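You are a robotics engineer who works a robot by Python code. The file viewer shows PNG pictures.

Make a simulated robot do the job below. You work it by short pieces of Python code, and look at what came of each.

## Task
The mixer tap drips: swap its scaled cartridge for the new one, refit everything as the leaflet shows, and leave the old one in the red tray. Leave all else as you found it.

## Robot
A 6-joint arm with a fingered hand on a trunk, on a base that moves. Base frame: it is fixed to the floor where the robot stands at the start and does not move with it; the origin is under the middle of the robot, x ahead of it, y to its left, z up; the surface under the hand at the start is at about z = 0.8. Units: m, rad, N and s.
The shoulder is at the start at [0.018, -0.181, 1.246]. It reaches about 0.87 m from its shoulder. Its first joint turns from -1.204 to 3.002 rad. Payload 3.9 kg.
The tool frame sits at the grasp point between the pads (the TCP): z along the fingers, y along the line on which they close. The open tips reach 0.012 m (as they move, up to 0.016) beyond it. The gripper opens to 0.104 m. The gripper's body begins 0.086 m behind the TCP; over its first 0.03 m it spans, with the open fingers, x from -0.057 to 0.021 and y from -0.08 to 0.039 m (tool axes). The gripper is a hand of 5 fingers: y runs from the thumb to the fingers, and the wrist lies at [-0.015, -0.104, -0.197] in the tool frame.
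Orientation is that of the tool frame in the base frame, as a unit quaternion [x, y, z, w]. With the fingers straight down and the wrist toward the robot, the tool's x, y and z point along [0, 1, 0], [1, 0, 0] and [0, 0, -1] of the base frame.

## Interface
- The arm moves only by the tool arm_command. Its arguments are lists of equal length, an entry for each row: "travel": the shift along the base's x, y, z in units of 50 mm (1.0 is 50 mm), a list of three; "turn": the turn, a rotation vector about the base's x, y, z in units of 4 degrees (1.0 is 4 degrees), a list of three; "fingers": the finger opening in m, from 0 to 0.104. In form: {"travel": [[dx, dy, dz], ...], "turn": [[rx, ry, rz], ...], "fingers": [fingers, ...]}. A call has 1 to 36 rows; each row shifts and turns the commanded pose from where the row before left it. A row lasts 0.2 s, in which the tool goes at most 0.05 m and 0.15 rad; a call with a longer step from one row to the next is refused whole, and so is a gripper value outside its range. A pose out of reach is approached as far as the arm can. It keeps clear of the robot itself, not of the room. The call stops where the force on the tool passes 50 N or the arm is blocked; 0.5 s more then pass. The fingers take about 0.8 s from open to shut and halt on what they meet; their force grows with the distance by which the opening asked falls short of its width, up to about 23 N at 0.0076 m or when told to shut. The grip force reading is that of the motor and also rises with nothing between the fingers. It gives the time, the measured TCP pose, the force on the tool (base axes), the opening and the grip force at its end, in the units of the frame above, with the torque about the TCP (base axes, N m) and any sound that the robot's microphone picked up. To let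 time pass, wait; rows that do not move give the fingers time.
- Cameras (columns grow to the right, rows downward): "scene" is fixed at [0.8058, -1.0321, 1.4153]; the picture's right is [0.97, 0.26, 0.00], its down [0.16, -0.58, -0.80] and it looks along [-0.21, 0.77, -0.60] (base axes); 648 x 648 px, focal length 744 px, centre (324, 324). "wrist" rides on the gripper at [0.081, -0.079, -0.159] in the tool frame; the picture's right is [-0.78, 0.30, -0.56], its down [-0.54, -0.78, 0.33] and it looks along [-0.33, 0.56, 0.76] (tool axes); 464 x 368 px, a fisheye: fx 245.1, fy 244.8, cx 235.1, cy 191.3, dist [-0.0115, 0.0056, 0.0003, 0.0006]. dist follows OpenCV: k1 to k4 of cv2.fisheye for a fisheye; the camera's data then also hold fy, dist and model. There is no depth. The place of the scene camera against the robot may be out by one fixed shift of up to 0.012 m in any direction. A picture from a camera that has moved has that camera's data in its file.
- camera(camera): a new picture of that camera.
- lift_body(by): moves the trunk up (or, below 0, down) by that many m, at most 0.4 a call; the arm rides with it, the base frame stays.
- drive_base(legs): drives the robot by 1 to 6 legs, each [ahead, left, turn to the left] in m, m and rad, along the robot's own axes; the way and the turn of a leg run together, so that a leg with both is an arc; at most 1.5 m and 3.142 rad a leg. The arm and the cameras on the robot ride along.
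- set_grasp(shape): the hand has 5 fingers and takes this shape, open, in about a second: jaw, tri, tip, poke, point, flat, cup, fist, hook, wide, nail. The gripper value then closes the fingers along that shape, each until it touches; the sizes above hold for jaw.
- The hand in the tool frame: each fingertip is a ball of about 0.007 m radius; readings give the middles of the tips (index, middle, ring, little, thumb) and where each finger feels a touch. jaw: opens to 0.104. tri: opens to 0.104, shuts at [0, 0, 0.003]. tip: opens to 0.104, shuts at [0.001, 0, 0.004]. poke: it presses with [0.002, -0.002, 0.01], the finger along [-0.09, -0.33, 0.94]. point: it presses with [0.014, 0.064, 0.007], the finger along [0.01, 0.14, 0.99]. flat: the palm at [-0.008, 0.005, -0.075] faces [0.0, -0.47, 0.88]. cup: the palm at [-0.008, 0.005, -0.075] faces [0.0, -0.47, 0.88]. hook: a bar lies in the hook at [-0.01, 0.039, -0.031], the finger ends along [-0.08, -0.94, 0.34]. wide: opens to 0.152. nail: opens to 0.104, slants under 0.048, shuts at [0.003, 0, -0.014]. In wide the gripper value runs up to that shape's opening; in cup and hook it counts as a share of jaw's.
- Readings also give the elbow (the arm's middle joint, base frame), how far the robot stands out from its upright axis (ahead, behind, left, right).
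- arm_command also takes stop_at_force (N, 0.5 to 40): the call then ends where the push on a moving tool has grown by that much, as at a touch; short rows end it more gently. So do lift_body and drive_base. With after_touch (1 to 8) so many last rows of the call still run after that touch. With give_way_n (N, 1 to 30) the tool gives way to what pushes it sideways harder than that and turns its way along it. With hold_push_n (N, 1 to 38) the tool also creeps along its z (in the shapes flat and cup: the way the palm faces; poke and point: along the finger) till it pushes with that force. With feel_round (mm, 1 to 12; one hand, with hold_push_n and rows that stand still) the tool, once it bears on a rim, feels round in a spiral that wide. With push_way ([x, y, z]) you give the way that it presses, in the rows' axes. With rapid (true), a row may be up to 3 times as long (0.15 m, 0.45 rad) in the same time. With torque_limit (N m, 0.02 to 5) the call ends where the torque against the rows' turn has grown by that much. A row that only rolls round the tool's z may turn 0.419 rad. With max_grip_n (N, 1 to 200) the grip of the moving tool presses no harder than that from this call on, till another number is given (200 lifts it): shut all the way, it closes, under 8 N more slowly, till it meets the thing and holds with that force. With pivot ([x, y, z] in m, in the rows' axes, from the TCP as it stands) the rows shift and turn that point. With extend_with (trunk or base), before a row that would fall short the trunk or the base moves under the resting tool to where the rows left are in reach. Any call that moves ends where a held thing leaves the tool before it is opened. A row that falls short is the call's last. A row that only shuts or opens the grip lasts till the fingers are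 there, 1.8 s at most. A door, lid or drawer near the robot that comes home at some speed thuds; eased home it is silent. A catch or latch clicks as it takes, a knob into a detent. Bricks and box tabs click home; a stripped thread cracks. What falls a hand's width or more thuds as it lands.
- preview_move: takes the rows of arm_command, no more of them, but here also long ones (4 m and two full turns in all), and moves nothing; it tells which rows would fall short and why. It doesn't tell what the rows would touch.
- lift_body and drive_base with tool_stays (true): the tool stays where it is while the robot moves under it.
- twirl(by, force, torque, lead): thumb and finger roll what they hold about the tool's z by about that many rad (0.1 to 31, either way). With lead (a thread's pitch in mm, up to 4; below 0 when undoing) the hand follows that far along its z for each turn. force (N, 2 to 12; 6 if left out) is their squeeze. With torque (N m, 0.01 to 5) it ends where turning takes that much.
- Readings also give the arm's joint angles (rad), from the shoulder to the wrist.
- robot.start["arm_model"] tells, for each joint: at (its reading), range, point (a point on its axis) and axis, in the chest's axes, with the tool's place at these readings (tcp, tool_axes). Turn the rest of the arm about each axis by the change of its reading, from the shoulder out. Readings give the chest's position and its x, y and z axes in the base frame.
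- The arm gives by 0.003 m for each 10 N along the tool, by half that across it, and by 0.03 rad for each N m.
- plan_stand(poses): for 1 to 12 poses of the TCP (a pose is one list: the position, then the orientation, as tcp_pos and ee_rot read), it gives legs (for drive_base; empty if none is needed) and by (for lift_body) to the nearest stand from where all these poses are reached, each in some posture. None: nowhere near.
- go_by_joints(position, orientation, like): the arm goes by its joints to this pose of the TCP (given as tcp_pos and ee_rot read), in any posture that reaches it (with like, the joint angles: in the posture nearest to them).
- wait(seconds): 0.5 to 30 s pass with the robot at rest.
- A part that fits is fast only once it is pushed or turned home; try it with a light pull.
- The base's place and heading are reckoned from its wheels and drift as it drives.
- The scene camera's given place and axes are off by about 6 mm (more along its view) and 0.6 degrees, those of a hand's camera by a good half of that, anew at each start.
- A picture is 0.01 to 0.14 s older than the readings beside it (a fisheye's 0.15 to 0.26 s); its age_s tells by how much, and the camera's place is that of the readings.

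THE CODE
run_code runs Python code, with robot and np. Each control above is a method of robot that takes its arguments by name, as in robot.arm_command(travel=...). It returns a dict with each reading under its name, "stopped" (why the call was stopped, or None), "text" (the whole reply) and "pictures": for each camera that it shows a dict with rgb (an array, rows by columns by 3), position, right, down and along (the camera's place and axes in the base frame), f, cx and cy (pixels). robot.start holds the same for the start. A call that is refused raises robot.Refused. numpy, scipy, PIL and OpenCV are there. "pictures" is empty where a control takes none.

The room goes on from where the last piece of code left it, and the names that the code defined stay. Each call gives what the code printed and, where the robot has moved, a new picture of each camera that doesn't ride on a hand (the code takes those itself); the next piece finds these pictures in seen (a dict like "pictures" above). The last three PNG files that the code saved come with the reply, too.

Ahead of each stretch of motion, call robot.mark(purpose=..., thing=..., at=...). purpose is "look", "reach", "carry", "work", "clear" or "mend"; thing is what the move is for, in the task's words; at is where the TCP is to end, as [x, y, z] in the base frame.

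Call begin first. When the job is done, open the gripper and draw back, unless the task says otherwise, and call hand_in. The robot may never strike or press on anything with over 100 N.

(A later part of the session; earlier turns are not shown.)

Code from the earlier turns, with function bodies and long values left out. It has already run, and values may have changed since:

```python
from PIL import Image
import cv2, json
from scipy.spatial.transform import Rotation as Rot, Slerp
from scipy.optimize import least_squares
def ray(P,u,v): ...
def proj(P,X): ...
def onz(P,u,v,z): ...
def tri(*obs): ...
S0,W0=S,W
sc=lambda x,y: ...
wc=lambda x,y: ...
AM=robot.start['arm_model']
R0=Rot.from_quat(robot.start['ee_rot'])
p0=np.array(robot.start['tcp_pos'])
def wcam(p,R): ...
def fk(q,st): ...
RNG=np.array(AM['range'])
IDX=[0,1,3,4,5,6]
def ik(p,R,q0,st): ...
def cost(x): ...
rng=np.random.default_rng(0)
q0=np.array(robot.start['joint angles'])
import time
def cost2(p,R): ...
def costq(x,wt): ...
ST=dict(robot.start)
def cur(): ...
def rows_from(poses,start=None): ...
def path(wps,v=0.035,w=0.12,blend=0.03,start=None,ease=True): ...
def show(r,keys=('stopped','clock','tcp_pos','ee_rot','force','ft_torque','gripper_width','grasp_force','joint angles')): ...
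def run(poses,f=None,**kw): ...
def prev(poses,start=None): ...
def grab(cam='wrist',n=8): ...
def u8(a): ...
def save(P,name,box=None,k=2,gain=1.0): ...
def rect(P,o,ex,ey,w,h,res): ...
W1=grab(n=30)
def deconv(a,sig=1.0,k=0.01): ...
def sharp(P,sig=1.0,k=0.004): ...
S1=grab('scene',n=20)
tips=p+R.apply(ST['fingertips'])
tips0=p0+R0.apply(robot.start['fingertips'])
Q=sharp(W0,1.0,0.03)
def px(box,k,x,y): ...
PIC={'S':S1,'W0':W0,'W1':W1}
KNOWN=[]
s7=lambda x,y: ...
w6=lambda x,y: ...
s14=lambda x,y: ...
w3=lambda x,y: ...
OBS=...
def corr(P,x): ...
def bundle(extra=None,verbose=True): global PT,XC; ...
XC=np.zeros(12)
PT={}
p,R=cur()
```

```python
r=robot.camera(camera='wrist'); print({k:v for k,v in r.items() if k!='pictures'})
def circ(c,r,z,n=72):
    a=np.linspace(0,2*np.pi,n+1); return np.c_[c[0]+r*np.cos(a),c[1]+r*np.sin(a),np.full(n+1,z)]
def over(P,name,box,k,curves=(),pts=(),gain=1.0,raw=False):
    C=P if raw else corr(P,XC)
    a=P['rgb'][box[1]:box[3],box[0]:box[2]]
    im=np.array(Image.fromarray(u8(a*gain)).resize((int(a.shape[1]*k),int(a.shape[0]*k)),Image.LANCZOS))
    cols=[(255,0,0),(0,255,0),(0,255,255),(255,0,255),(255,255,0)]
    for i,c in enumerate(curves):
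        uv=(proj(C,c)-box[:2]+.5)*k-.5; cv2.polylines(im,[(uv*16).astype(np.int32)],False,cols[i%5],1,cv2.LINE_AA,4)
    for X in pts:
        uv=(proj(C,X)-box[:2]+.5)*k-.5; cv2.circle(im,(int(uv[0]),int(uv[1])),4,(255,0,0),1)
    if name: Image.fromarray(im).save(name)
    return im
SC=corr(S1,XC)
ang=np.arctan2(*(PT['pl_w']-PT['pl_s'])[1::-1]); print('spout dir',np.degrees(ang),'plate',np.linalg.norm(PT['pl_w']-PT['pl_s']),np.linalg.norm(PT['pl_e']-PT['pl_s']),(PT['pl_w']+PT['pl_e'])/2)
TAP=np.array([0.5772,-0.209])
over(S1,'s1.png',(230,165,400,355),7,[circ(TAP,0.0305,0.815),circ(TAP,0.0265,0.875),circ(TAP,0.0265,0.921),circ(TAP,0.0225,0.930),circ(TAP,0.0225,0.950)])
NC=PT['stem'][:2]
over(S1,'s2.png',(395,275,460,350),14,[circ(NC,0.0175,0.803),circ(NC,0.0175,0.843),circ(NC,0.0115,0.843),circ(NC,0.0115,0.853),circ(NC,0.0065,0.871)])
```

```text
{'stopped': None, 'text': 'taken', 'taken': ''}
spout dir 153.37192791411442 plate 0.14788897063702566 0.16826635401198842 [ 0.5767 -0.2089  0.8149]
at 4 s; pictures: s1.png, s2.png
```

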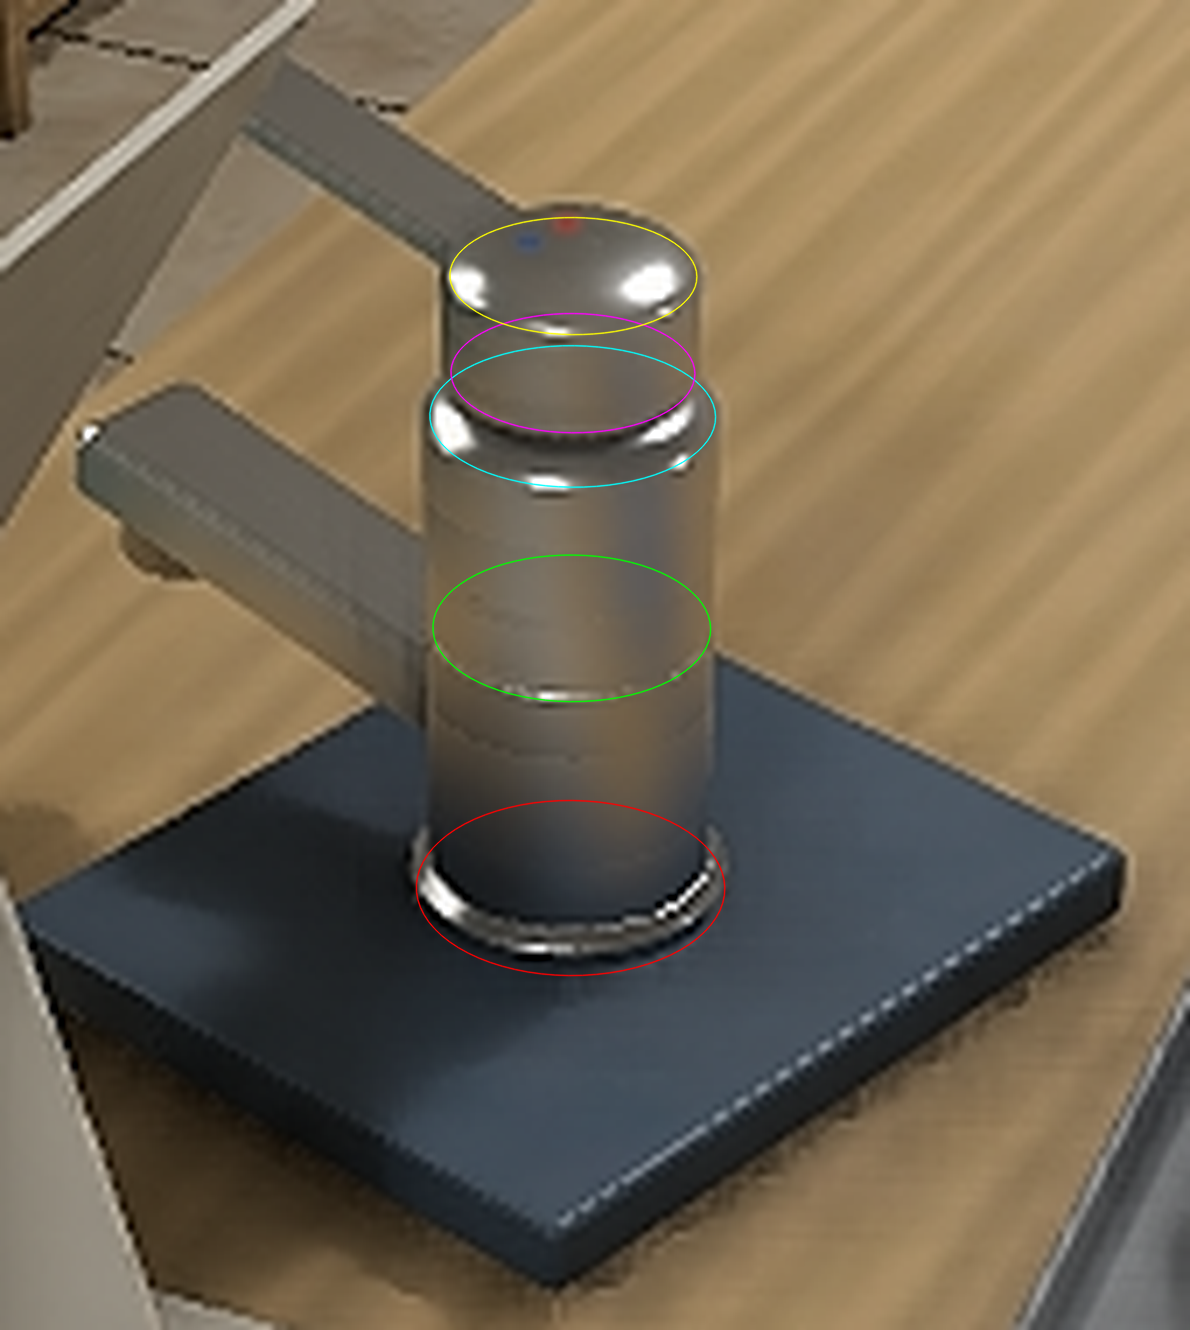

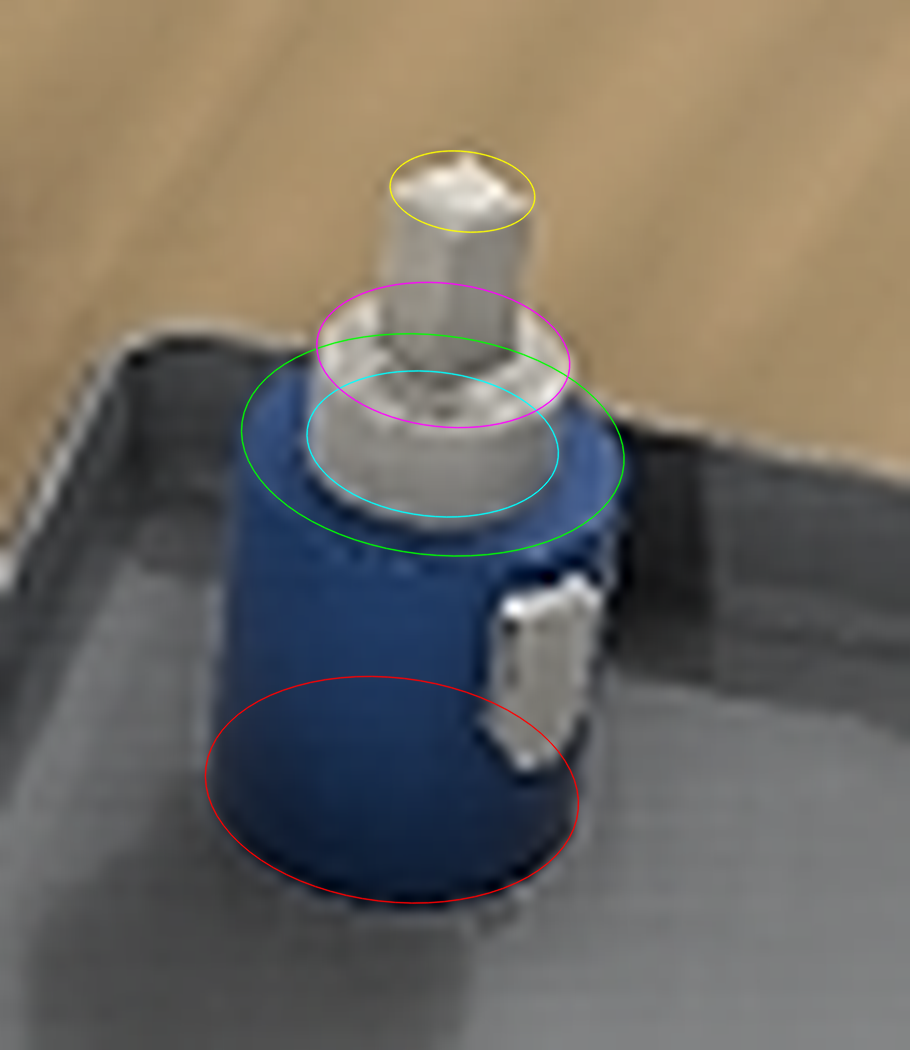

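```python
LT=PT['lt']; LB=np.array([0.425,-0.3194,0.8066]); LU=np.array([-0.156,-0.988,0])
LG=np.array([LT+(LB-LT)*b+LU*0.40*a for a in np.linspace(0,1,41) for b in np.linspace(0,1,16)])
RD=Rot.from_matrix(np.array([[0,1,0],[1,0,0],[0,0,-1.]]).T)
def Y(deg): return Rot.from_euler('z',deg,degrees=True)*RD
def segd(a,b,X):
    t=np.clip((X-a)@(b-a)/((b-a)@(b-a)+1e-12),0,1); return np.linalg.norm(X-a-t[:,None]*(b-a),axis=1).min()
def clear(q,st):
    p,R,pts=fk(q,st); T=lambda v:p+R.apply(v)
    caps=[(pts[3],pts[5],0.05),(pts[5],T([-0.015,-0.06,-0.14]),0.045),(T([-0.015,-0.06,-0.14]),T([-0.017,0.01,-0.09]),0.04),(T([-0.017,0.03,-0.07]),T([-0.017,0.05,-0.01]),0.035),(T([0,-0.05,-0.1]),T([0,-0.055,0]),0.015),(T([0.081,-0.079,-0.159]),T([0.06,-0.1,-0.18]),0.025)]
    return min(segd(a,b,LG)-r for a,b,r in caps)
def shifted(dx,dy,dz=0,th=0):
    st=dict(robot.start); Rz=Rot.from_euler('z',th)
    st['chest position']=(Rz.apply(st['chest position'])+[dx,dy,dz]).tolist(); st['chest axes']=Rz.apply(st['chest axes']).tolist(); return st
def sweep(pos,st,step=10):
    res={}; qs,e=ik(np.array(pos),Y(0),q0,st)
    for sg in (1,-1):
        q=qs
        for a in range(0,181,step):
            q,e=ik(np.array(pos),Y(sg*a),q,st)
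            if e<1e-3: res[sg*a]=(q,clear(q,st))
    return dict(sorted(res.items()))
for nm,pos in dict(lever=[.577,-.209,.943],nut=[.577,-.209,.90],new=[.739,-.24,.835],park=[.62,-.06,.82]).items():
    print(nm)
    for a,(q,c) in sweep(pos,robot.start).items(): print('  ',a,q.round(2),round(c,3))
for n,(u,v) in dict(red1=(257,514),red2=(346,548),red3=(170,640),g1=(352,410),g2=(470,440)).items(): print(n,onz(SC,u,v,0.82))
k=onz(SC,*s14(550,598),0.8385); print(k,np.hypot(*(k[:2]-NC)),np.degrees(np.arctan2(*(k[:2]-NC)[::-1])))
```

```text
lever
nut
new
park
red1 [ 0.6317 -0.5954  0.82  ]
red2 [ 0.7236 -0.6102  0.82  ]
red3 [ 0.6047 -0.7367  0.82  ]
g1 [ 0.687  -0.4297  0.82  ]
g2 [ 0.8199 -0.4405  0.82  ]
[ 0.7522 -0.2551  0.8385] 0.019971396042429163 -47.569476699599896
at 4 s; pictures: none, as the robot has not moved
```

```python
for pos in ([.577,-.209,.943],[.577,-.209,.90],[.739,-.24,.835],[.62,-.06,.82],[.66,-.66,.84]):
    print(pos,ik(np.array(pos),Y(0),q0,robot.start),ik(np.array(pos),Y(40),q0,robot.start))
r=prev([(p0,R0),(np.array([.577,-.209,1.0]),Y(0)),(np.array([.577,-.209,.9]),Y(0))])
P_=lambda p,R:list(map(float,p))+list(map(float,R.as_quat()))
print(robot.plan_stand(poses=[P_([.577,-.209,.943],Y(40)),P_([.577,-.209,.9],Y(0)),P_([.739,-.24,.835],Y(0))]))
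print(robot.plan_stand(poses=[P_([.577,-.209,.943],Y(40)),P_([.577,-.209,.9],Y(0)),P_([.739,-.24,.835],Y(0)),P_([.66,-.64,.84],Y(0))]))
```

```text
[0.577, -0.209, 0.943] (array([-0.8928,  2.5656,  0.    ,  1.8129, -0.3902, -0.3161,  2.9786]), 0.059370857479735285) (array([-0.9473,  2.5656,  0.    ,  1.7049,  1.0812,  0.4696,  0.902 ]), 0.06385268861917671)
[0.577, -0.209, 0.9] (array([-0.9885,  2.5656,  0.    ,  1.7928, -0.43  , -0.4027,  3.002 ]), 0.06943840946835342) (array([-1.0492,  2.5656,  0.    ,  1.6672,  1.2014,  0.532 ,  0.7591]), 0.0762587990178283)
[0.739, -0.24, 0.835] (array([-1.1395,  2.5656,  0.    ,  1.523 , -0.46  , -0.4754,  3.002 ]), 0.1883317042083938) (array([-1.1519,  2.5656,  0.    ,  1.4136,  1.2545,  0.5951,  0.7507]), 0.18619262864377403)
[0.62, -0.06, 0.82] (array([-1.081 ,  2.5656,  0.    ,  1.9299, -0.5674, -0.7151,  3.002 ]), 0.21875280017310944) (array([-1.1459,  2.5656,  0.    ,  1.755 ,  1.4301,  0.7684,  0.4554]), 0.22684208815663104)
[0.66, -0.66, 0.84] (array([ 1.0639,  0.6108,  0.    ,  0.309 ,  0.6951, -0.6649, -0.7555]), 0.08702571843219035) (array([ 1.0771,  0.6559,  0.    ,  0.3441,  0.8953, -0.944 , -1.4567]), 0.1258849463262767)
would fall short: row 2, 3 (row 2: joint 2 at its end (1 is at the shoulder); short by 0.076 m and 0.0 rad; another posture of the arm reaches the last pose; with extend_with the robot looks for a place from which the rows are in reach)
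fingertips at the last pose, as now bent (base frame): [[0.634, -0.201, 0.9], [0.635, -0.218, 0.899], [0.635, -0.235, 0.903], [0.633, -0.25, 0.922], [0.517, -0.207, 0.901]]
{'stopped': None, 'text': 'legs: [[0.075, 0.075, 0.0]]\nby: -0.2', 'legs': [[0.075, 0.075, 0.0]], 'by': -0.2, 'pictures': {}}
{'stopped': None, 'text': 'legs: [[0.075, -0.075, 0.0], [0.0, 0.0, 0.262]]\nby: -0.1', 'legs': [[0.075, -0.075, 0.0], [0.0, 0.0, 0.262]], 'by': -0.1, 'pictures': {}}
at 4 s; pictures: scene
```

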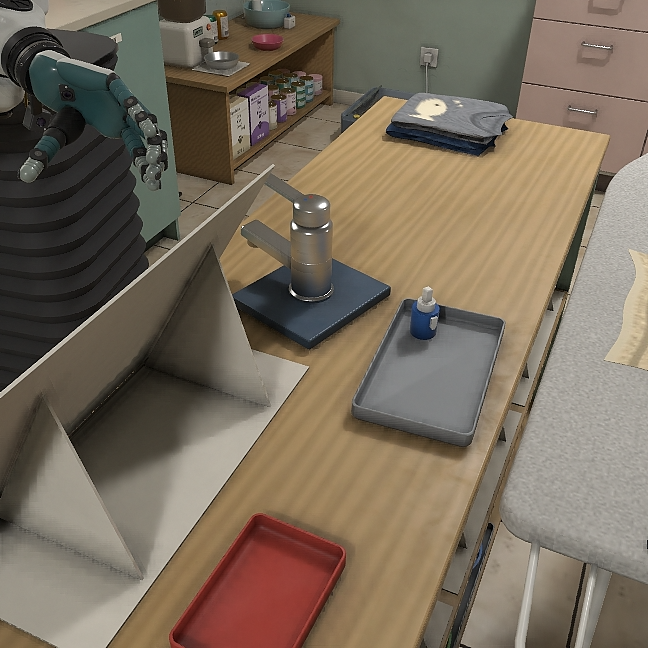

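```python
AX=np.array(AM['axis'])[IDX]; AX/=np.linalg.norm(AX,axis=1)[:,None]; AP=np.array(AM['point'])[IDX]; AT=np.array(AM['at'])[IDX]; LO,HI=RNG[IDX].T
TA=Rot.from_matrix(np.array(AM['tool_axes']).T).as_matrix(); TP=np.array(AM['tcp'])
KK=np.array([[[0,-a[2],a[1]],[a[2],0,-a[0]],[-a[1],a[0],0]] for a in AX]); KK2=KK@KK
def bfk(q):
    n=len(q); Rr=np.tile(np.eye(3),(n,1,1)); t=np.zeros((n,3)); ps=[];ax=[]
    for i in range(6):
        ps.append(Rr@AP[i]+t); ax.append(Rr@AX[i]); d=(q[:,i]-AT[i])[:,None,None]
        Ri=np.eye(3)+np.sin(d)*KK[i]+(1-np.cos(d))*KK2[i]
        t=t+np.einsum('nij,nj->ni',Rr,AP[i]-Ri@AP[i]); Rr=Rr@Ri
    return Rr@TP+t,Rr@TA,np.stack(ps,1),np.stack(ax,1)
def bik(p,M,q,it=40,m=0.0):
    q=q.copy()
    for _ in range(it):
        pp,MM,ps,ax=bfk(q); e=np.c_[p-pp,0.25*Rot.from_matrix(M@MM.transpose(0,2,1)).as_rotvec()]
        J=np.concatenate([np.cross(ax,pp[:,None]-ps),0.25*ax],2).transpose(0,2,1)
        lam=1e-5+0.1*np.sum(e**2,1)[:,None,None]
        dq=np.linalg.solve(J.transpose(0,2,1)@J+lam*np.eye(6),(J.transpose(0,2,1)@e[...,None]))[...,0]
        dq/=np.maximum(1,np.abs(dq).max(1)/0.5)[:,None]; q=np.clip(q+dq,LO+m,HI-m)
    return q,np.linalg.norm(e,axis=1)
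def chest(st): return np.array(st['chest position']),Rot.from_matrix(np.array(st['chest axes']).T).as_matrix()
LGs=np.array([LT+(LB-LT)*b+LU*0.40*a for a in np.linspace(0,1,21) for b in (0,0.08,0.2,0.4,0.7)])
def bclear(q,st):
    c,C=chest(st); p,M,ps,_=bfk(q); p=c+p@C.T; M=C@M; ps=c+ps@C.T; T=lambda v:p+M@np.array(v)
    caps=[(ps[:,2],ps[:,3],0.05),(ps[:,3],ps[:,4],0.05),(ps[:,4],T([-0.015,-0.06,-0.14]),0.045),(T([-0.015,-0.06,-0.14]),T([-0.017,0.01,-0.09]),0.04),(T([-0.017,0.03,-0.07]),T([-0.017,0.05,-0.01]),0.035),(T([0,-0.05,-0.1]),T([0,-0.055,0]),0.015),(T([0.081,-0.079,-0.159]),T([0.06,-0.1,-0.18]),0.025)]
    out=np.full(len(q),9.)
    for a,b,r in caps:
        d=b-a; X=LGs[None]-a[:,None]; t=np.clip(np.einsum('nkj,nj->nk',X,d)/np.sum(d*d,1)[:,None],0,1)
        out=np.minimum(out,np.linalg.norm(X-t[...,None]*d[:,None],axis=2).min(1)-r)
    return out
def allsol(pos,R,st,n=60):
    c,C=chest(st); q=rng.uniform(LO,HI,(n,6)); q,e=bik(np.tile(C.T@(np.array(pos)-c),(n,1)),np.tile(C.T@R.as_matrix(),(n,1,1)),q,60)
    out=[]
    for x in q[e<1e-4]:
        if all(np.abs(x-y).max()>0.05 for y in out): out.append(x)
    return np.array(sorted(out,key=lambda x:(round(x[1]),x[4])))
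for st,nm in ((robot.start,'now'),(shifted(.075,-.075,-.1,.262),'plan'),(shifted(.05,.1,-.05,.3),'left')):
    print(nm)
    for pn,pos in dict(nut=[.577,-.209,.90],new=[.739,-.24,.835],red=[.66,-.64,.84]).items():
        for a in (-90,-45,0,45,90):
            s=allsol(pos,Y(a),st)
            if len(s):
                for x,cl in zip(s,bclear(s,st)): print('  ',pn,a,x.round(2),round(cl,3))
```

```text
now
   nut -90 [ 0.8  -0.24  0.98 -0.84 -1.8   1.57] 0.063
   nut -90 [ 0.77 -0.07  1.31  2.38  1.96 -1.86] 0.063
   nut -45 [ 0.57 -0.23  1.42 -0.67 -1.49  0.75] 0.076
   nut -45 [ 0.56  0.06  1.64  2.76  1.67 -2.51] 0.076
   nut 0 [ 0.51 -0.06  1.63 -0.06 -1.47 -0.  ] 0.073
   nut 45 [ 0.62  0.15  1.52  0.59 -1.62 -0.66] 0.029
   nut 45 [ 0.64  0.37  1.23 -2.33  1.44  2.27] 0.029
   nut 90 [ 0.91  0.16  1.03  0.79 -1.89 -1.43] -0.004
   nut 90 [ 0.95  0.31  0.66 -2.32  1.75  1.39] -0.009
plan
   nut -45 [ 0.5  -0.22  1.95 -0.84 -1.92  0.61] 0.076
   nut 0 [ 0.41  0.02  2.21 -0.14 -1.95  0.16] 0.073
   nut 0 [ 0.41  0.68  2.13 -2.62  1.81 -2.62] 0.06
   nut 0 [-0.62  2.43  2.33  0.49 -0.7   2.26] 0.073
   nut 45 [ 0.35  0.55  2.23  0.85 -1.76 -0.02] 0.029
   nut 45 [ 0.38  0.84  1.87 -2.03  1.48  2.92] 0.029
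   nut 45 [-0.57  2.18  2.2   0.69 -0.2   1.16] 0.029
   nut 45 [-0.6   2.22  1.93 -0.71  0.13  2.57] 0.029
   nut 90 [ 0.53  0.6   1.95  1.36 -1.92 -0.69] -0.024
   nut 90 [ 0.57  0.67  1.52 -1.84  1.84  2.06] -0.033
   nut 90 [-0.74  2.33  1.76  0.1   0.65  1.17] -0.002
   new -90 [ 1.02 -0.01  0.71 -0.65 -1.83  1.71] 0.135
   new -90 [ 0.99  0.17  1.    2.55  1.97 -1.69] 0.068
   new -45 [ 0.74  0.03  1.26 -0.52 -1.6   0.92] 0.106
   new 0 [ 0.63  0.2   1.52  0.05 -1.48  0.21] 0.039
   new 0 [ 0.63  0.51  1.43 -2.78  1.41 -2.98] -0.038
   new 45 [ 0.71  0.39  1.4   0.69 -1.53 -0.51] -0.023
   new 45 [ 0.74  0.57  1.07 -2.25  1.37  2.36] -0.049
   new 90 [ 1.09  0.37  0.75  0.85 -1.79 -1.42] -0.006
   new 90 [ 1.18  0.49  0.29 -2.31  1.62  1.35] -0.042
   red -90 [ 0.69  0.77  0.96 -0.04 -1.61  1.35] -0.033
   red -90 [-1.07  2.24  1.22  1.68 -0.86  2.08] -0.014
   red -90 [-1.15  2.21  0.76 -1.1   0.91 -1.6 ] -0.007
   red -45 [ 0.21  1.09  1.35  0.57 -1.22  0.92] -0.037
   red -45 [ 0.27  1.26  1.05 -2.32  1.08 -2.5 ] -0.046
   red -45 [-0.73  1.84  1.42  1.05 -0.61  1.57] -0.04
   red -45 [-0.83  1.94  1.   -1.33  0.5  -2.31] -0.044
   red 0 [ 0.14  1.27  1.21  1.31 -0.93 -0.1 ] -0.044
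   red 0 [ 0.3   1.23  0.73 -1.63  0.96  2.5 ] -0.039
   red 0 [-0.92  1.79  0.95 -0.06  0.47  2.06] -0.037
left
   nut -90 [-0.82  2.55  1.98  1.59 -1.01  2.81] 0.063
   nut -90 [-0.86  2.53  1.55 -1.34  1.04 -0.79] 0.063
   nut -45 [ 0.17  0.64  2.04  0.08 -1.87  1.13] 0.076
   nut -45 [ 0.17  1.13  1.91 -2.58  1.69 -1.87] 0.076
   nut -45 [-0.64  1.98  2.17  0.76 -1.14  2.28] 0.076
   nut -45 [-0.67  2.32  1.82 -1.96  0.82 -1.07] 0.076
   nut 90 [ 0.33  1.09  1.56  1.7  -1.64 -1.17] -0.009
   nut 90 [ 0.41  1.02  1.11 -1.57  1.71  1.56] -0.014
   nut 90 [-0.85  1.98  1.3  -0.13  1.02  1.04] -0.002
   new -90 [ 1.04  0.32  0.44 -0.48 -1.5   1.64] 0.178
   new -90 [ 1.    0.51  0.68  2.78  1.62 -1.73] 0.128
   new -45 [ 0.65  0.44  1.12 -0.14 -1.36  0.9 ] 0.127
   new 0 [ 0.54  0.64  1.25  0.49 -1.18  0.11] 0.049
   new 0 [ 0.57  0.83  0.97 -2.37  1.03  2.99] 0.017
   new 45 [ 0.86  0.68  0.78  0.98 -1.34 -0.98] 0.013
   new 45 [ 0.98  0.77  0.25 -2.06  1.21  1.71] -0.007
at 4 s; pictures: none, as the robot has not moved
```

```python
import itertools
stands=[(min(0.075+0.166*dy,0.14)-bk,dy,dz,th) for dy in np.arange(-0.15,0.36,0.05) for th in np.arange(-0.6,0.91,0.15) for dz in (-0.1,-0.05,0,0.05,0.1) for bk in (0,0.05)]
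c0,C0=chest(robot.start)
SA=np.array(stands); RZ=Rot.from_euler('z',SA[:,3:4]).as_matrix(); CC=RZ@C0; cc=RZ@c0+SA[:,:3]
def clear_many(q,cc,CC):
    p,M,ps,_=bfk(q); p=cc+np.einsum('nij,nj->ni',CC,p); M=CC@M; ps=cc[:,None]+np.einsum('nij,nkj->nki',CC,ps); T=lambda v:p+M@np.array(v)
    caps=[(ps[:,2],ps[:,3],0.05),(ps[:,3],ps[:,4],0.05),(ps[:,4],T([-0.015,-0.06,-0.14]),0.045),(T([-0.015,-0.06,-0.14]),T([-0.017,0.01,-0.09]),0.04),(T([-0.017,0.03,-0.07]),T([-0.017,0.05,-0.01]),0.035),(T([0,-0.05,-0.1]),T([0,-0.055,0]),0.015),(T([0.081,-0.079,-0.159]),T([0.06,-0.1,-0.18]),0.025)]
    out=np.full(len(q),9.)
    for a,b,r in caps:
        d=b-a; X=LGs[None]-a[:,None]; t=np.clip(np.einsum('nkj,nj->nk',X,d)/np.sum(d*d,1)[:,None],0,1)
        out=np.minimum(out,np.linalg.norm(X-t[...,None]*d[:,None],axis=2).min(1)-r)
    return out
def evalpose(pos,R,seed,cc,CC):
    q,e=bik(np.einsum('nji,nj->ni',CC,np.array(pos)-cc),CC.transpose(0,2,1)@R.as_matrix(),np.tile(seed,(len(cc),1)),45)
    mg=np.minimum(q-LO,HI-q).min(1); return q,e,mg,clear_many(q,cc,CC)
def seedlow(a): return np.array([0.7,0.2,1.3,0.8*np.sin(np.radians(a)),-1.6,-a/60])
KEY={'tap-117':([.577,-.209,.925],-116.6),'tap-117hi':([.577,-.209,.99],-116.6),'tap-90':([.577,-.209,.925],-90),'tap-90hi':([.577,-.209,.99],-90),'tap63':([.577,-.209,.945],63.4),'tap63hi':([.577,-.209,.99],63.4),'tap45':([.577,-.209,.945],45),'tap45hi':([.577,-.209,.99],45),'tap0':([.577,-.209,.9],0),'tap0hi':([.577,-.209,.99],0),'tap-27':([.577,-.209,.9],-26.6),'tap-27hi':([.577,-.209,.99],-26.6),'new42':([.739,-.24,.86],42.4),'new70':([.739,-.24,.86],70),'new-47':([.739,-.24,.86],-47.6),'new-137':([.739,-.24,.86],-137.6)}
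EV={k:evalpose(p,Y(a),seedlow(a),cc,CC) for k,(p,a) in KEY.items()}
def score(keys):
    s=np.full(len(SA),9.)
    for k in keys:
        q,e,mg,cl=EV[k]; s=np.minimum(s,np.where(e<5e-4,np.minimum(mg/4,cl),-1-e))
    return s
for keys in (['tap-117','tap-117hi','new42','tap0','tap0hi'],['tap-90','tap-90hi','new70','tap45','tap45hi','tap0','tap0hi'],['tap63','tap63hi','new-137','tap0','tap0hi'],['tap45','tap45hi','new-47','tap-27','tap-27hi','tap-90','tap-90hi','new42']):
    s=score(keys); print(keys)
    for i in np.argsort(-s)[:5]: print('  ',SA[i].round(3),s[i].round(3),[(k,EV[k][2][i].round(2),EV[k][3][i].round(3)) for k in keys])
```

```text
['tap-117', 'tap-117hi', 'new42', 'tap0', 'tap0hi']
   [ 0.058 -0.1    0.1    0.   ] -1.027 [('tap-117', np.float64(0.01), np.float64(0.06)), ('tap-117hi', np.float64(0.0), np.float64(0.048)), ('new42', np.float64(0.38), np.float64(-0.006)), ('tap0', np.float64(0.05), np.float64(0.073)), ('tap0hi', np.float64(0.0), np.float64(0.073))]
   [ 0.067 -0.05   0.1    0.   ] -1.029 [('tap-117', np.float64(0.05), np.float64(0.06)), ('tap-117hi', np.float64(0.0), np.float64(0.058)), ('new42', np.float64(0.0), np.float64(0.055)), ('tap0', np.float64(0.19), np.float64(0.073)), ('tap0hi', np.float64(0.14), np.float64(0.078))]
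   [ 0.075  0.     0.05  -0.15 ] -1.03 [('tap-117', np.float64(0.01), np.float64(0.06)), ('tap-117hi', np.float64(0.0), np.float64(0.051)), ('new42', np.float64(0.39), np.float64(0.002)), ('tap0', np.float64(0.14), np.float64(0.073)), ('tap0hi', np.float64(0.1), np.float64(0.078))]
   [0.075 0.    0.1   0.   ] -1.03 [('tap-117', np.float64(0.05), np.float64(0.06)), ('tap-117hi', np.float64(0.0), np.float64(0.057)), ('new42', np.float64(0.54), np.float64(0.005)), ('tap0', np.float64(0.34), np.float64(0.073)), ('tap0hi', np.float64(0.32), np.float64(0.078))]
   [0.083 0.05  0.1   0.   ] -1.03 [('tap-117', np.float64(0.05), np.float64(0.06)), ('tap-117hi', np.float64(0.0), np.float64(0.055)), ('new42', np.float64(0.56), np.float64(0.014)), ('tap0', np.float64(0.5), np.float64(0.073)), ('tap0hi', np.float64(0.46), np.float64(0.078))]
['tap-90', 'tap-90hi', 'new70', 'tap45', 'tap45hi', 'tap0', 'tap0hi']
   [ 0.067 -0.05   0.05   0.15 ] -1.016 [('tap-90', np.float64(0.08), np.float64(0.056)), ('tap-90hi', np.float64(0.0), np.float64(0.048)), ('new70', np.float64(0.3), np.float64(0.006)), ('tap45', np.float64(0.38), np.float64(0.042)), ('tap45hi', np.float64(0.27), np.float64(0.062)), ('tap0', np.float64(0.36), np.float64(0.073)), ('tap0hi', np.float64(0.29), np.float64(0.078))]
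   [ 0.05 -0.15  0.1   0.3 ] -1.017 [('tap-90', np.float64(0.1), np.float64(0.056)), ('tap-90hi', np.float64(0.0), np.float64(0.048)), ('new70', np.float64(0.0), np.float64(0.067)), ('tap45', np.float64(0.51), np.float64(0.042)), ('tap45hi', np.float64(0.38), np.float64(0.062)), ('tap0', np.float64(0.25), np.float64(0.073)), ('tap0hi', np.float64(0.21), np.float64(0.078))]
   [ 0.067 -0.05   0.1    0.3  ] -1.021 [('tap-90', np.float64(0.07), np.float64(0.056)), ('tap-90hi', np.float64(0.0), np.float64(0.051)), ('new70', np.float64(0.65), np.float64(-0.005)), ('tap45', np.float64(0.51), np.float64(0.042)), ('tap45hi', np.float64(0.43), np.float64(0.062)), ('tap0', np.float64(0.57), np.float64(0.073)), ('tap0hi', np.float64(0.4), np.float64(0.078))]
   [ 0.05 -0.15  0.05  0.15] -1.023 [('tap-90', np.float64(0.0), np.float64(0.05)), ('tap-90hi', np.float64(0.0), np.float64(0.029)), ('new70', np.float64(0.49), np.float64(-0.024)), ('tap45', np.float64(0.3), np.float64(0.042)), ('tap45hi', np.float64(0.2), np.float64(0.062)), ('tap0', np.float64(0.05), np.float64(0.073)), ('tap0hi', np.float64(0.0), np.float64(0.077))]
   [ 0.058 -0.1    0.05   0.15 ] -1.023 [('tap-90', np.float64(0.06), np.float64(0.056)), ('tap-90hi', np.float64(0.0), np.float64(0.047)), ('new70', np.float64(0.46), np.float64(-0.008)), ('tap45', np.float64(0.32), np.float64(0.042)), ('tap45hi', np.float64(0.2), np.float64(0.062)), ('tap0', np.float64(0.19), np.float64(0.073)), ('tap0hi', np.float64(0.16), np.float64(0.078))]
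['tap63', 'tap63hi', 'new-137', 'tap0', 'tap0hi']
   [ 0.075  0.    -0.05   0.3  ] -1.038 [('tap63', np.float64(0.42), np.float64(0.028)), ('tap63hi', np.float64(0.4), np.float64(0.054)), ('new-137', np.float64(0.0), np.float64(0.145)), ('tap0', np.float64(0.24), np.float64(0.073)), ('tap0hi', np.float64(0.14), np.float64(0.078))]
   [ 0.05 -0.15  0.    0.6 ] -1.041 [('tap63', np.float64(0.31), np.float64(0.041)), ('tap63hi', np.float64(0.28), np.float64(0.07)), ('new-137', np.float64(0.0), np.float64(0.132)), ('tap0', np.float64(0.32), np.float64(0.073)), ('tap0hi', np.float64(0.04), np.float64(0.078))]
   [ 0.067 -0.05   0.     0.45 ] -1.041 [('tap63', np.float64(0.4), np.float64(0.04)), ('tap63hi', np.float64(0.35), np.float64(0.079)), ('new-137', np.float64(0.0), np.float64(0.144)), ('tap0', np.float64(0.26), np.float64(0.073)), ('tap0hi', np.float64(0.1), np.float64(0.078))]
   [ 0.067 -0.05  -0.1    0.45 ] -1.041 [('tap63', np.float64(0.34), np.float64(0.039)), ('tap63hi', np.float64(0.35), np.float64(0.067)), ('new-137', np.float64(0.0), np.float64(0.172)), ('tap0', np.float64(0.08), np.float64(0.073)), ('tap0hi', np.float64(0.05), np.float64(0.087))]
   [ 0.067 -0.05  -0.05   0.45 ] -1.041 [('tap63', np.float64(0.35), np.float64(0.043)), ('tap63hi', np.float64(0.34), np.float64(0.074)), ('new-137', np.float64(0.0), np.float64(0.152)), ('tap0', np.float64(0.16), np.float64(0.073)), ('tap0hi', np.float64(0.04), np.float64(0.086))]
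['tap45', 'tap45hi', 'new-47', 'tap-27', 'tap-27hi', 'tap-90', 'tap-90hi', 'new42']
   [0.075 0.    0.05  0.   ] 0.008 [('tap45', np.float64(0.32), np.float64(0.042)), ('tap45hi', np.float64(0.22), np.float64(0.062)), ('new-47', np.float64(0.3), np.float64(0.131)), ('tap-27', np.float64(0.18), np.float64(0.077)), ('tap-27hi', np.float64(0.15), np.float64(0.072)), ('tap-90', np.float64(0.1), np.float64(0.056)), ('tap-90hi', np.float64(0.06), np.float64(0.047)), ('new42', np.float64(0.47), np.float64(0.008))]
   [0.075 0.    0.1   0.15 ] 0.006 [('tap45', np.float64(0.59), np.float64(0.042)), ('tap45hi', np.float64(0.51), np.float64(0.062)), ('new-47', np.float64(0.44), np.float64(0.129)), ('tap-27', np.float64(0.38), np.float64(0.077)), ('tap-27hi', np.float64(0.38), np.float64(0.072)), ('tap-90', np.float64(0.17), np.float64(0.056)), ('tap-90hi', np.float64(0.04), np.float64(0.047)), ('new42', np.float64(0.57), np.float64(0.006))]
   [0.083 0.05  0.1   0.15 ] 0.004 [('tap45', np.float64(0.63), np.float64(0.042)), ('tap45hi', np.float64(0.54), np.float64(0.062)), ('new-47', np.float64(0.53), np.float64(0.132)), ('tap-27', np.float64(0.55), np.float64(0.077)), ('tap-27hi', np.float64(0.39), np.float64(0.072)), ('tap-90', np.float64(0.16), np.float64(0.056)), ('tap-90hi', np.float64(0.02), np.float64(0.047)), ('new42', np.float64(0.4), np.float64(0.016))]
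   [ 0.067 -0.05   0.1    0.15 ] 0.0 [('tap45', np.float64(0.5), np.float64(0.042)), ('tap45hi', np.float64(0.39), np.float64(0.062)), ('new-47', np.float64(0.37), np.float64(0.124)), ('tap-27', np.float64(0.23), np.float64(0.077)), ('tap-27hi', np.float64(0.2), np.float64(0.072)), ('tap-90', np.float64(0.17), np.float64(0.056)), ('tap-90hi', np.float64(0.06), np.float64(0.047)), ('new42', np.float64(0.59), np.float64(0.0))]
   [ 0.058 -0.1    0.1    0.15 ] -0.004 [('tap45', np.float64(0.46), np.float64(0.042)), ('tap45hi', np.float64(0.34), np.float64(0.062)), ('new-47', np.float64(0.24), np.float64(0.117)), ('tap-27', np.float64(0.11), np.float64(0.077)), ('tap-27hi', np.float64(0.05), np.float64(0.072)), ('tap-90', np.float64(0.08), np.float64(0.056)), ('tap-90hi', np.float64(0.06), np.float64(0.047)), ('new42', np.float64(0.52), np.float64(-0.004))]
at 4 s; pictures: none, as the robot has not moved
```

```python
stands=[(min(0.08+0.166*dy,0.14),dy,dz,th) for dy in np.arange(-0.7,0.31,0.05) for th in np.arange(-0.6,1.51,0.15) for dz in (-0.15,-0.1,-0.05,0,0.05,0.1)]
SA=np.array(stands); RZ=Rot.from_euler('z',SA[:,3:4]).as_matrix(); CC=RZ@C0; cc=RZ@c0+SA[:,:3]
def evalbest(pos,R,seeds):
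    bs=np.full(len(SA),-9.);bq=np.zeros((len(SA),6));bm=bs.copy();bc=bs.copy()
    for sd_ in seeds:
        q,e,mg,cl=evalpose(pos,R,np.array(sd_),cc,CC); s=np.where(e<5e-4,np.minimum(mg/4,cl),-1-e); w=s>bs
        bs[w]=s[w];bq[w]=q[w];bm[w]=mg[w];bc[w]=cl[w]
    return bs,bq,bm,bc
UP=[(-.7,2.1,1.8,1.0,-0.9,2.0),(-.7,2.1,1.5,0,0.8,1.0),(-.7,2.1,1.8,1.8,-0.9,0.)]
t=time.time()
RED={}
for a in (-90,-60,-30,0,30,60,90):
  for pos in ((.675,-.63,.86),(.65,-.73,.86)):
    for br,seeds in (('up',UP),('low',[seedlow(a)])):
        s,q,m,c=RED[a,pos,br]=evalbest(pos,Y(a),seeds)
        ok=np.where(s>0.015)[0]; i=np.argmax(s); j=ok[np.argmax(SA[ok,1])] if len(ok) else i
        print(a,pos,br,'best',SA[i].round(2),s[i].round(3),'leftmost',SA[j].round(2),s[j].round(3),q[j].round(2),len(ok))
print(time.time()-t)
```

```text
-90 (0.675, -0.63, 0.86) up best [-0.   -0.5   0.    1.05] 0.053 leftmost [ 0.07 -0.05  0.05  0.9 ] 0.018 [-0.92  1.29  0.41 -1.42  0.8  -1.76] 105
-90 (0.675, -0.63, 0.86) low best [-0.02 -0.6   0.1   1.5 ] 0.038 leftmost [ 0.06 -0.1   0.1   1.05] 0.02 [-1.06  1.17  0.91  1.29 -0.74  2.15] 8
-90 (0.65, -0.73, 0.86) up best [-0.02 -0.6   0.    1.05] 0.046 leftmost [ 0.06 -0.15  0.05  0.9 ] 0.018 [-1.08  1.31  0.5  -1.3   0.75 -1.72] 91
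-90 (0.65, -0.73, 0.86) low best [-0.03 -0.65  0.1   1.35] 0.033 leftmost [ 0.04 -0.25  0.1   0.9 ] 0.017 [-0.97  1.32  1.16  1.1  -0.91  2.36] 5
-60 (0.675, -0.63, 0.86) up best [-0.03 -0.65  0.05  1.35] 0.017 leftmost [ 0.01 -0.4   0.05  0.9 ] 0.015 [-0.95  1.79  1.31 -1.9   0.89 -0.96] 10
-60 (0.675, -0.63, 0.86) low best [-0.02 -0.6   0.1   1.35] 0.007 leftmost [-0.02 -0.6   0.1   1.35] 0.007 [-0.8   1.32  1.52  0.89 -1.24  2.6 ] 0
-60 (0.65, -0.73, 0.86) up best [-0.04 -0.7   0.05  1.2 ] 0.009 leftmost [-0.04 -0.7   0.05  1.2 ] 0.009 [-1.08  1.89  1.24 -1.62  0.94 -0.82] 0
-60 (0.65, -0.73, 0.86) low best [-0.04 -0.7   0.1   1.35] 0.002 leftmost [-0.04 -0.7   0.1   1.35] 0.002 [-0.9   1.39  1.56  0.94 -1.18  2.68] 0
-30 (0.675, -0.63, 0.86) up best [-0.03 -0.65  0.1   1.35] -0.01 leftmost [-0.03 -0.65  0.1   1.35] -0.01 [-1.1   1.54  1.59  0.67 -0.88  2.6 ] 0
-30 (0.675, -0.63, 0.86) low best [-0.03 -0.65  0.1   1.35] -0.012 leftmost [-0.03 -0.65  0.1   1.35] -0.012 [-0.88  1.34  1.57  0.6  -1.03  2.39] 0
-30 (0.65, -0.73, 0.86) up best [-0.04 -0.7   0.05  1.05] -0.018 leftmost [-0.04 -0.7   0.05  1.05] -0.018 [-1.07  1.86  1.73  0.73 -0.9   2.6 ] 0
-30 (0.65, -0.73, 0.86) low best [-0.04 -0.7  -0.15  0.9 ] -0.021 leftmost [-0.04 -0.7  -0.15  0.9 ] -0.021 [ 0.28  0.95  1.85  0.33 -1.95  1.4 ] 0
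0 (0.675, -0.63, 0.86) up best [-0.03 -0.65  0.05  1.05] -0.007 leftmost [-0.03 -0.65  0.05  1.05] -0.007 [-1.11  1.85  1.63  0.37 -0.61  2.42] 0
0 (0.675, -0.63, 0.86) low best [-0.04 -0.7   0.1   1.35] -0.011 leftmost [-0.04 -0.7   0.1   1.35] -0.011 [-0.85  1.3   1.52  0.34 -0.74  2.07] 0
0 (0.65, -0.73, 0.86) up best [-0.04 -0.7   0.    0.9 ] -0.015 leftmost [-0.04 -0.7   0.    0.9 ] -0.015 [-0.87  1.8   1.79  0.47 -0.72  2.1 ] 0
0 (0.65, -0.73, 0.86) low best [-0.04 -0.7  -0.05  0.9 ] -0.016 leftmost [-0.04 -0.7  -0.05  0.9 ] -0.016 [-0.38  1.39  1.89  0.58 -1.1   1.51] 0
30 (0.675, -0.63, 0.86) up best [-0.03 -0.65  0.    0.9 ] 0.014 leftmost [-0.03 -0.65  0.    0.9 ] 0.014 [-1.    1.93  1.52  0.04 -0.19  2.2 ] 0
30 (0.675, -0.63, 0.86) low best [-0.03 -0.65  0.1   1.2 ] 0.005 leftmost [-0.03 -0.65  0.1   1.2 ] 0.005 [-0.81  1.26  1.43  0.2  -0.3   1.58] 0
30 (0.65, -0.73, 0.86) up best [-0.03 -0.65  0.05  0.9 ] 0.008 leftmost [-0.03 -0.65  0.05  0.9 ] 0.008 [-0.7   1.37  1.63  0.5  -0.37  1.16] 0
30 (0.65, -0.73, 0.86) low best [-0.02 -0.6  -0.05  0.6 ] 0.008 leftmost [-0.02 -0.6  -0.05  0.6 ] 0.008 [ 0.12  0.95  1.75  0.82 -1.13  0.24] 0
60 (0.675, -0.63, 0.86) up best [ 0.01 -0.45  0.    0.75] 0.034 leftmost [ 0.04 -0.25  0.05  0.75] 0.019 [-0.41  1.36  0.74  2.5  -1.01 -1.58] 62
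60 (0.675, -0.63, 0.86) low best [ 0.01 -0.45  0.    0.75] 0.034 leftmost [ 0.04 -0.25  0.05  0.75] 0.019 [-0.41  1.36  0.74  2.5  -1.01 -1.58] 28
60 (0.65, -0.73, 0.86) up best [-0.  -0.5 -0.1  0.6] 0.029 leftmost [ 0.03 -0.3  -0.15  0.45] 0.018 [-0.77  1.77  0.74 -0.14  1.22  1.38] 88
60 (0.65, -0.73, 0.86) low best [-0.04 -0.7   0.    0.9 ] 0.029 leftmost [ 0.03 -0.3  -0.05  0.6 ] 0.02 [-0.53  1.62  0.81  2.71 -1.1  -1.57] 166
90 (0.675, -0.63, 0.86) up best [-0.04 -0.7   0.1   1.35] 0.066 leftmost [ 0.04 -0.25 -0.05  0.9 ] 0.016 [-0.33  1.45  0.3   2.47 -1.64 -2.04] 87
90 (0.675, -0.63, 0.86) low best [-0.04 -0.7   0.1   1.35] 0.066 leftmost [ 0.03 -0.3  -0.05  0.75] 0.021 [-0.29  1.52  0.82  2.42 -1.38 -1.76] 50
90 (0.65, -0.73, 0.86) up best [-0.04 -0.7   0.    0.9 ] 0.078 leftmost [ 0.01 -0.4  -0.15  0.6 ] 0.041 [-0.75  1.76  0.74 -0.24  1.44  1.11] 88
90 (0.65, -0.73, 0.86) low best [-0.03 -0.65  0.    0.9 ] 0.078 leftmost [ 0.01 -0.4  -0.15  0.6 ] 0.023 [ 0.33  1.4   1.06  1.92 -1.66 -1.4 ] 118
45.66558790206909
at 4 s; pictures: none, as the robot has not moved
```

```python
stands=[(min(0.075+0.166*dy,0.14)-bk,dy,dz,th) for dy in np.arange(-0.2,0.41,0.05) for th in np.arange(-0.3,1.66,0.15) for dz in (-0.15,-0.1,-0.05,0,0.05,0.1) for bk in (0,)]
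SA=np.array(stands); RZ=Rot.from_euler('z',SA[:,3:4]).as_matrix(); CC=RZ@C0; cc=RZ@c0+SA[:,:3]
def yawrange(pos,seed,a0=-20,cmin=0.015):
    P=np.einsum('nji,nj->ni',CC,np.array(pos)-cc); out=[]
    qs,e0=bik(P,CC.transpose(0,2,1)@Y(a0).as_matrix(),np.tile(seed,(len(cc),1)),45)
    for sg in (-1,1):
        q=qs.copy(); ok=e0<5e-4; lim=np.where(ok,a0,np.nan)
        for k in range(1,16):
            a=a0+sg*k*10; qn,e=bik(P,CC.transpose(0,2,1)@Y(a).as_matrix(),q,9,m=0.06)
            ok=ok&(e<5e-4)&(np.abs(qn-q).max(1)<0.7)&(clear_many(qn,cc,CC)>cmin); lim=np.where(ok,a,lim); q=qn
        out.append(lim)
    return np.array(out).T,qs
t=time.time()
for nm,seed in (('up',(-.7,2.1,1.9,0.9,-0.9,2.0)),('low',seedlow(-20))):
    A,qa=yawrange([.577,-.209,.915],np.array(seed)); B,_=yawrange([.577,-.209,.99],np.array(seed)); Cn,qc=yawrange([.739,-.24,.86],np.array(seed)); Dn,_=yawrange([.739,-.24,.93],np.array(seed))
    lo=np.maximum(A[:,0],B[:,0]);hi=np.minimum(A[:,1],B[:,1]); lo2=np.maximum(Cn[:,0],Dn[:,0]);hi2=np.minimum(Cn[:,1],Dn[:,1])
    s=np.nan_to_num(hi2-lo,nan=-999); print(nm,'cw turn')
    for i in np.argsort(-s)[:8]: print('  ',SA[i].round(3),s[i],A[i],B[i],Cn[i],Dn[i],qa[i].round(2),qc[i].round(2))
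    s=np.nan_to_num(hi-lo2,nan=-999); print(nm,'ccw turn')
    for i in np.argsort(-s)[:5]: print('  ',SA[i].round(3),s[i],A[i],B[i],Cn[i],Dn[i],qa[i].round(2),qc[i].round(2))
print(time.time()-t)
```

```text
up cw turn
   [ 0.083  0.05  -0.1    0.3  ] 60.0 [-70. -20.] [-60. -20.] [-40.   0.] [-40.  10.] [-0.16  1.4   2.4   0.67 -1.5   1.49] [-0.85  2.32  1.71  0.85 -0.48  2.02]
   [ 0.083  0.05  -0.05   0.3  ] 60.0 [-70. -20.] [-60. -20.] [-40.   0.] [-40.  10.] [-0.46  1.62  2.35  0.55 -1.23  1.75] [-1.01  2.35  1.63  0.66 -0.42  2.25]
   [ 0.092  0.1   -0.1    0.15 ] 50.0 [-60.   0.] [-50.   0.] [-20.   0.] [-20.   0.] [-0.38  1.87  2.3   0.74 -1.03  1.71] [-0.96  2.49  1.58  0.88 -0.3   2.02]
   [ 0.042 -0.2    0.     0.75 ] 40.0 [-30.  30.] [-30.  10.] [-20.  10.] [-40.  40.] [-0.84  2.27  2.32  0.69 -1.13  2.74] [-1.11  2.34  1.68  0.8  -0.65  2.54]
   [ 0.075 -0.    -0.1    0.3  ] 40.0 [-40.  10.] [-40.  10.] [-20.   0.] [-20.  10.] [-0.45  2.07  2.4   0.74 -1.08  2.06] [-0.9   2.48  1.72  0.88 -0.46  2.15]
   [ 0.075 -0.    -0.05   0.3  ] 40.0 [-40.  20.] [-40.  10.] [-20.   0.] [-20.  20.] [-0.65  2.11  2.34  0.57 -1.02  2.22] [-1.04  2.49  1.63  0.7  -0.42  2.35]
   [ 0.092  0.1   -0.05   0.15 ] 40.0 [-60.  40.] [-60.   0.] [-20. -20.] [-20.   0.] [-0.59  1.94  2.24  0.56 -0.92  1.89] [-1.1   2.5   1.48  0.63 -0.25  2.29]
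   [ 0.042 -0.2   -0.05   0.75 ] 30.0 [-30.  10.] [-30. -20.] [-40.   0.] [-40.  50.] [-0.65  2.2   2.4   0.81 -1.2   2.58] [-0.94  2.28  1.78  0.89 -0.73  2.37]
up ccw turn
   [ 0.058 -0.1   -0.05   0.45 ] 50.0 [-20.  60.] [-20.  30.] [-20.   0.] [-20.  30.] [-0.7   2.38  2.36  0.68 -1.    2.55] [-1.03  2.53  1.7   0.82 -0.52  2.41]
   [ 0.058 -0.1   -0.15   0.45 ] 50.0 [-20.  30.] [-20.  70.] [-20. -10.] [-20.  20.] [-0.35  2.41  2.44  1.02 -0.98  2.28] [-0.76  2.52  1.82  1.12 -0.6   2.09]
   [ 0.05 -0.15  0.    0.6 ] 40.0 [-30.  60.] [-30.  20.] [-20. -20.] [-30.  70.] [-0.87  2.35  2.31  0.62 -1.05  2.73] [-1.15  2.45  1.65  0.75 -0.57  2.56]
   [ 0.05 -0.15 -0.05  0.75] 40.0 [-50. -20.] [-20. -20.] [-60. -10.] [-70.   0.] [-0.48  1.63  2.46  0.64 -1.56  2.18] [-0.83  2.04  1.83  0.78 -0.84  2.23]
   [ 0.042 -0.2    0.     0.75 ] 30.0 [-30.  30.] [-30.  10.] [-20.  10.] [-40.  40.] [-0.84  2.27  2.32  0.69 -1.13  2.74] [-1.11  2.34  1.68  0.8  -0.65  2.54]
low cw turn
   [ 0.075 -0.     0.1    0.   ] 120.0 [-110.   60.] [-90.  80.] [-50.  30.] [-70.  40.] [ 0.22 -0.17  1.72 -0.38 -1.28  0.32] [ 0.77 -0.04  0.66 -0.34 -0.81  0.53]
   [0.092 0.1   0.1   0.15 ] 110.0 [-100.   60.] [-80. 100.] [-70.  30.] [-90.  50.] [-0.01  0.4   1.9   0.04 -1.3   0.63] [ 0.56  0.3   0.96  0.01 -0.91  0.42]
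   [0.092 0.1   0.05  0.   ] 110.0 [-100.   60.] [-80.  80.] [-70.  30.] [-80.  40.] [ 0.21  0.17  1.9  -0.05 -1.47  0.36] [ 0.71  0.14  0.94 -0.08 -1.    0.32]
   [ 0.092  0.1    0.05  -0.15 ] 110.0 [-110.   60.] [-100.   60.] [-50.  10.] [-70.  30.] [ 0.33 -0.05  1.77 -0.17 -1.43  0.17] [ 0.87 -0.02  0.68 -0.17 -0.88  0.27]
   [0.092 0.1   0.1   0.   ] 110.0 [-110.   60.] [-90.  80.] [-50.  20.] [-70.  40.] [ 0.16  0.15  1.79 -0.07 -1.31  0.37] [ 0.74  0.13  0.72 -0.1  -0.81  0.34]
   [0.083 0.05  0.05  0.   ] 110.0 [-100.   60.] [-80.  70.] [-70.  30.] [-80.  50.] [ 0.25 -0.02  1.87 -0.22 -1.47  0.3 ] [ 0.72  0.05  0.93 -0.19 -1.01  0.38]
   [0.083 0.05  0.1   0.   ] 110.0 [-110.   60.] [-90.  80.] [-50.  20.] [-70.  40.] [ 0.19 -0.02  1.76 -0.23 -1.31  0.34] [ 0.74  0.05  0.71 -0.22 -0.82  0.43]
   [ 0.092  0.1    0.    -0.15 ] 110.0 [-100.   60.] [-80.  50.] [-60.  30.] [-70.  40.] [ 0.4  -0.06  1.85 -0.17 -1.58  0.14] [ 0.86 -0.02  0.86 -0.16 -1.06  0.24]
low ccw turn
   [ 0.108  0.2   -0.1    0.   ] 150.0 [-40.  60.] [-20.  60.] [-90.  40.] [-100.   40.] [ 0.31  0.79  2.08  0.54 -1.68  0.63] [ 0.82  0.38  1.19  0.17 -1.36  0.18]
   [0.092 0.1   0.05  0.15 ] 150.0 [-80.  60.] [-60.  90.] [-90.  30.] [-100.   60.] [ 0.02  0.47  2.02  0.1  -1.45  0.66] [ 0.55  0.33  1.14  0.04 -1.08  0.41]
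   [ 0.1   0.15 -0.05  0.  ] 150.0 [-70.  60.] [-20.  70.] [-90.  40.] [-100.   50.] [ 0.31  0.46  2.05  0.23 -1.71  0.47] [ 0.76  0.27  1.17  0.06 -1.28  0.24]
   [ 0.108  0.2   -0.05   0.   ] 150.0 [-70.  60.] [-30.  70.] [-90.  30.] [-90.  40.] [ 0.21  0.73  2.04  0.46 -1.56  0.6 ] [ 0.77  0.37  1.12  0.17 -1.24  0.18]
   [0.083 0.05  0.    0.15 ] 150.0 [-70.  60.] [-30.  90.] [-90.  20.] [-100.   30.] [ 0.19  0.25  2.08 -0.06 -1.67  0.51] [ 0.6   0.24  1.26 -0.06 -1.25  0.43]
36.486340045928955
at 4 s; pictures: none, as the robot has not moved
```

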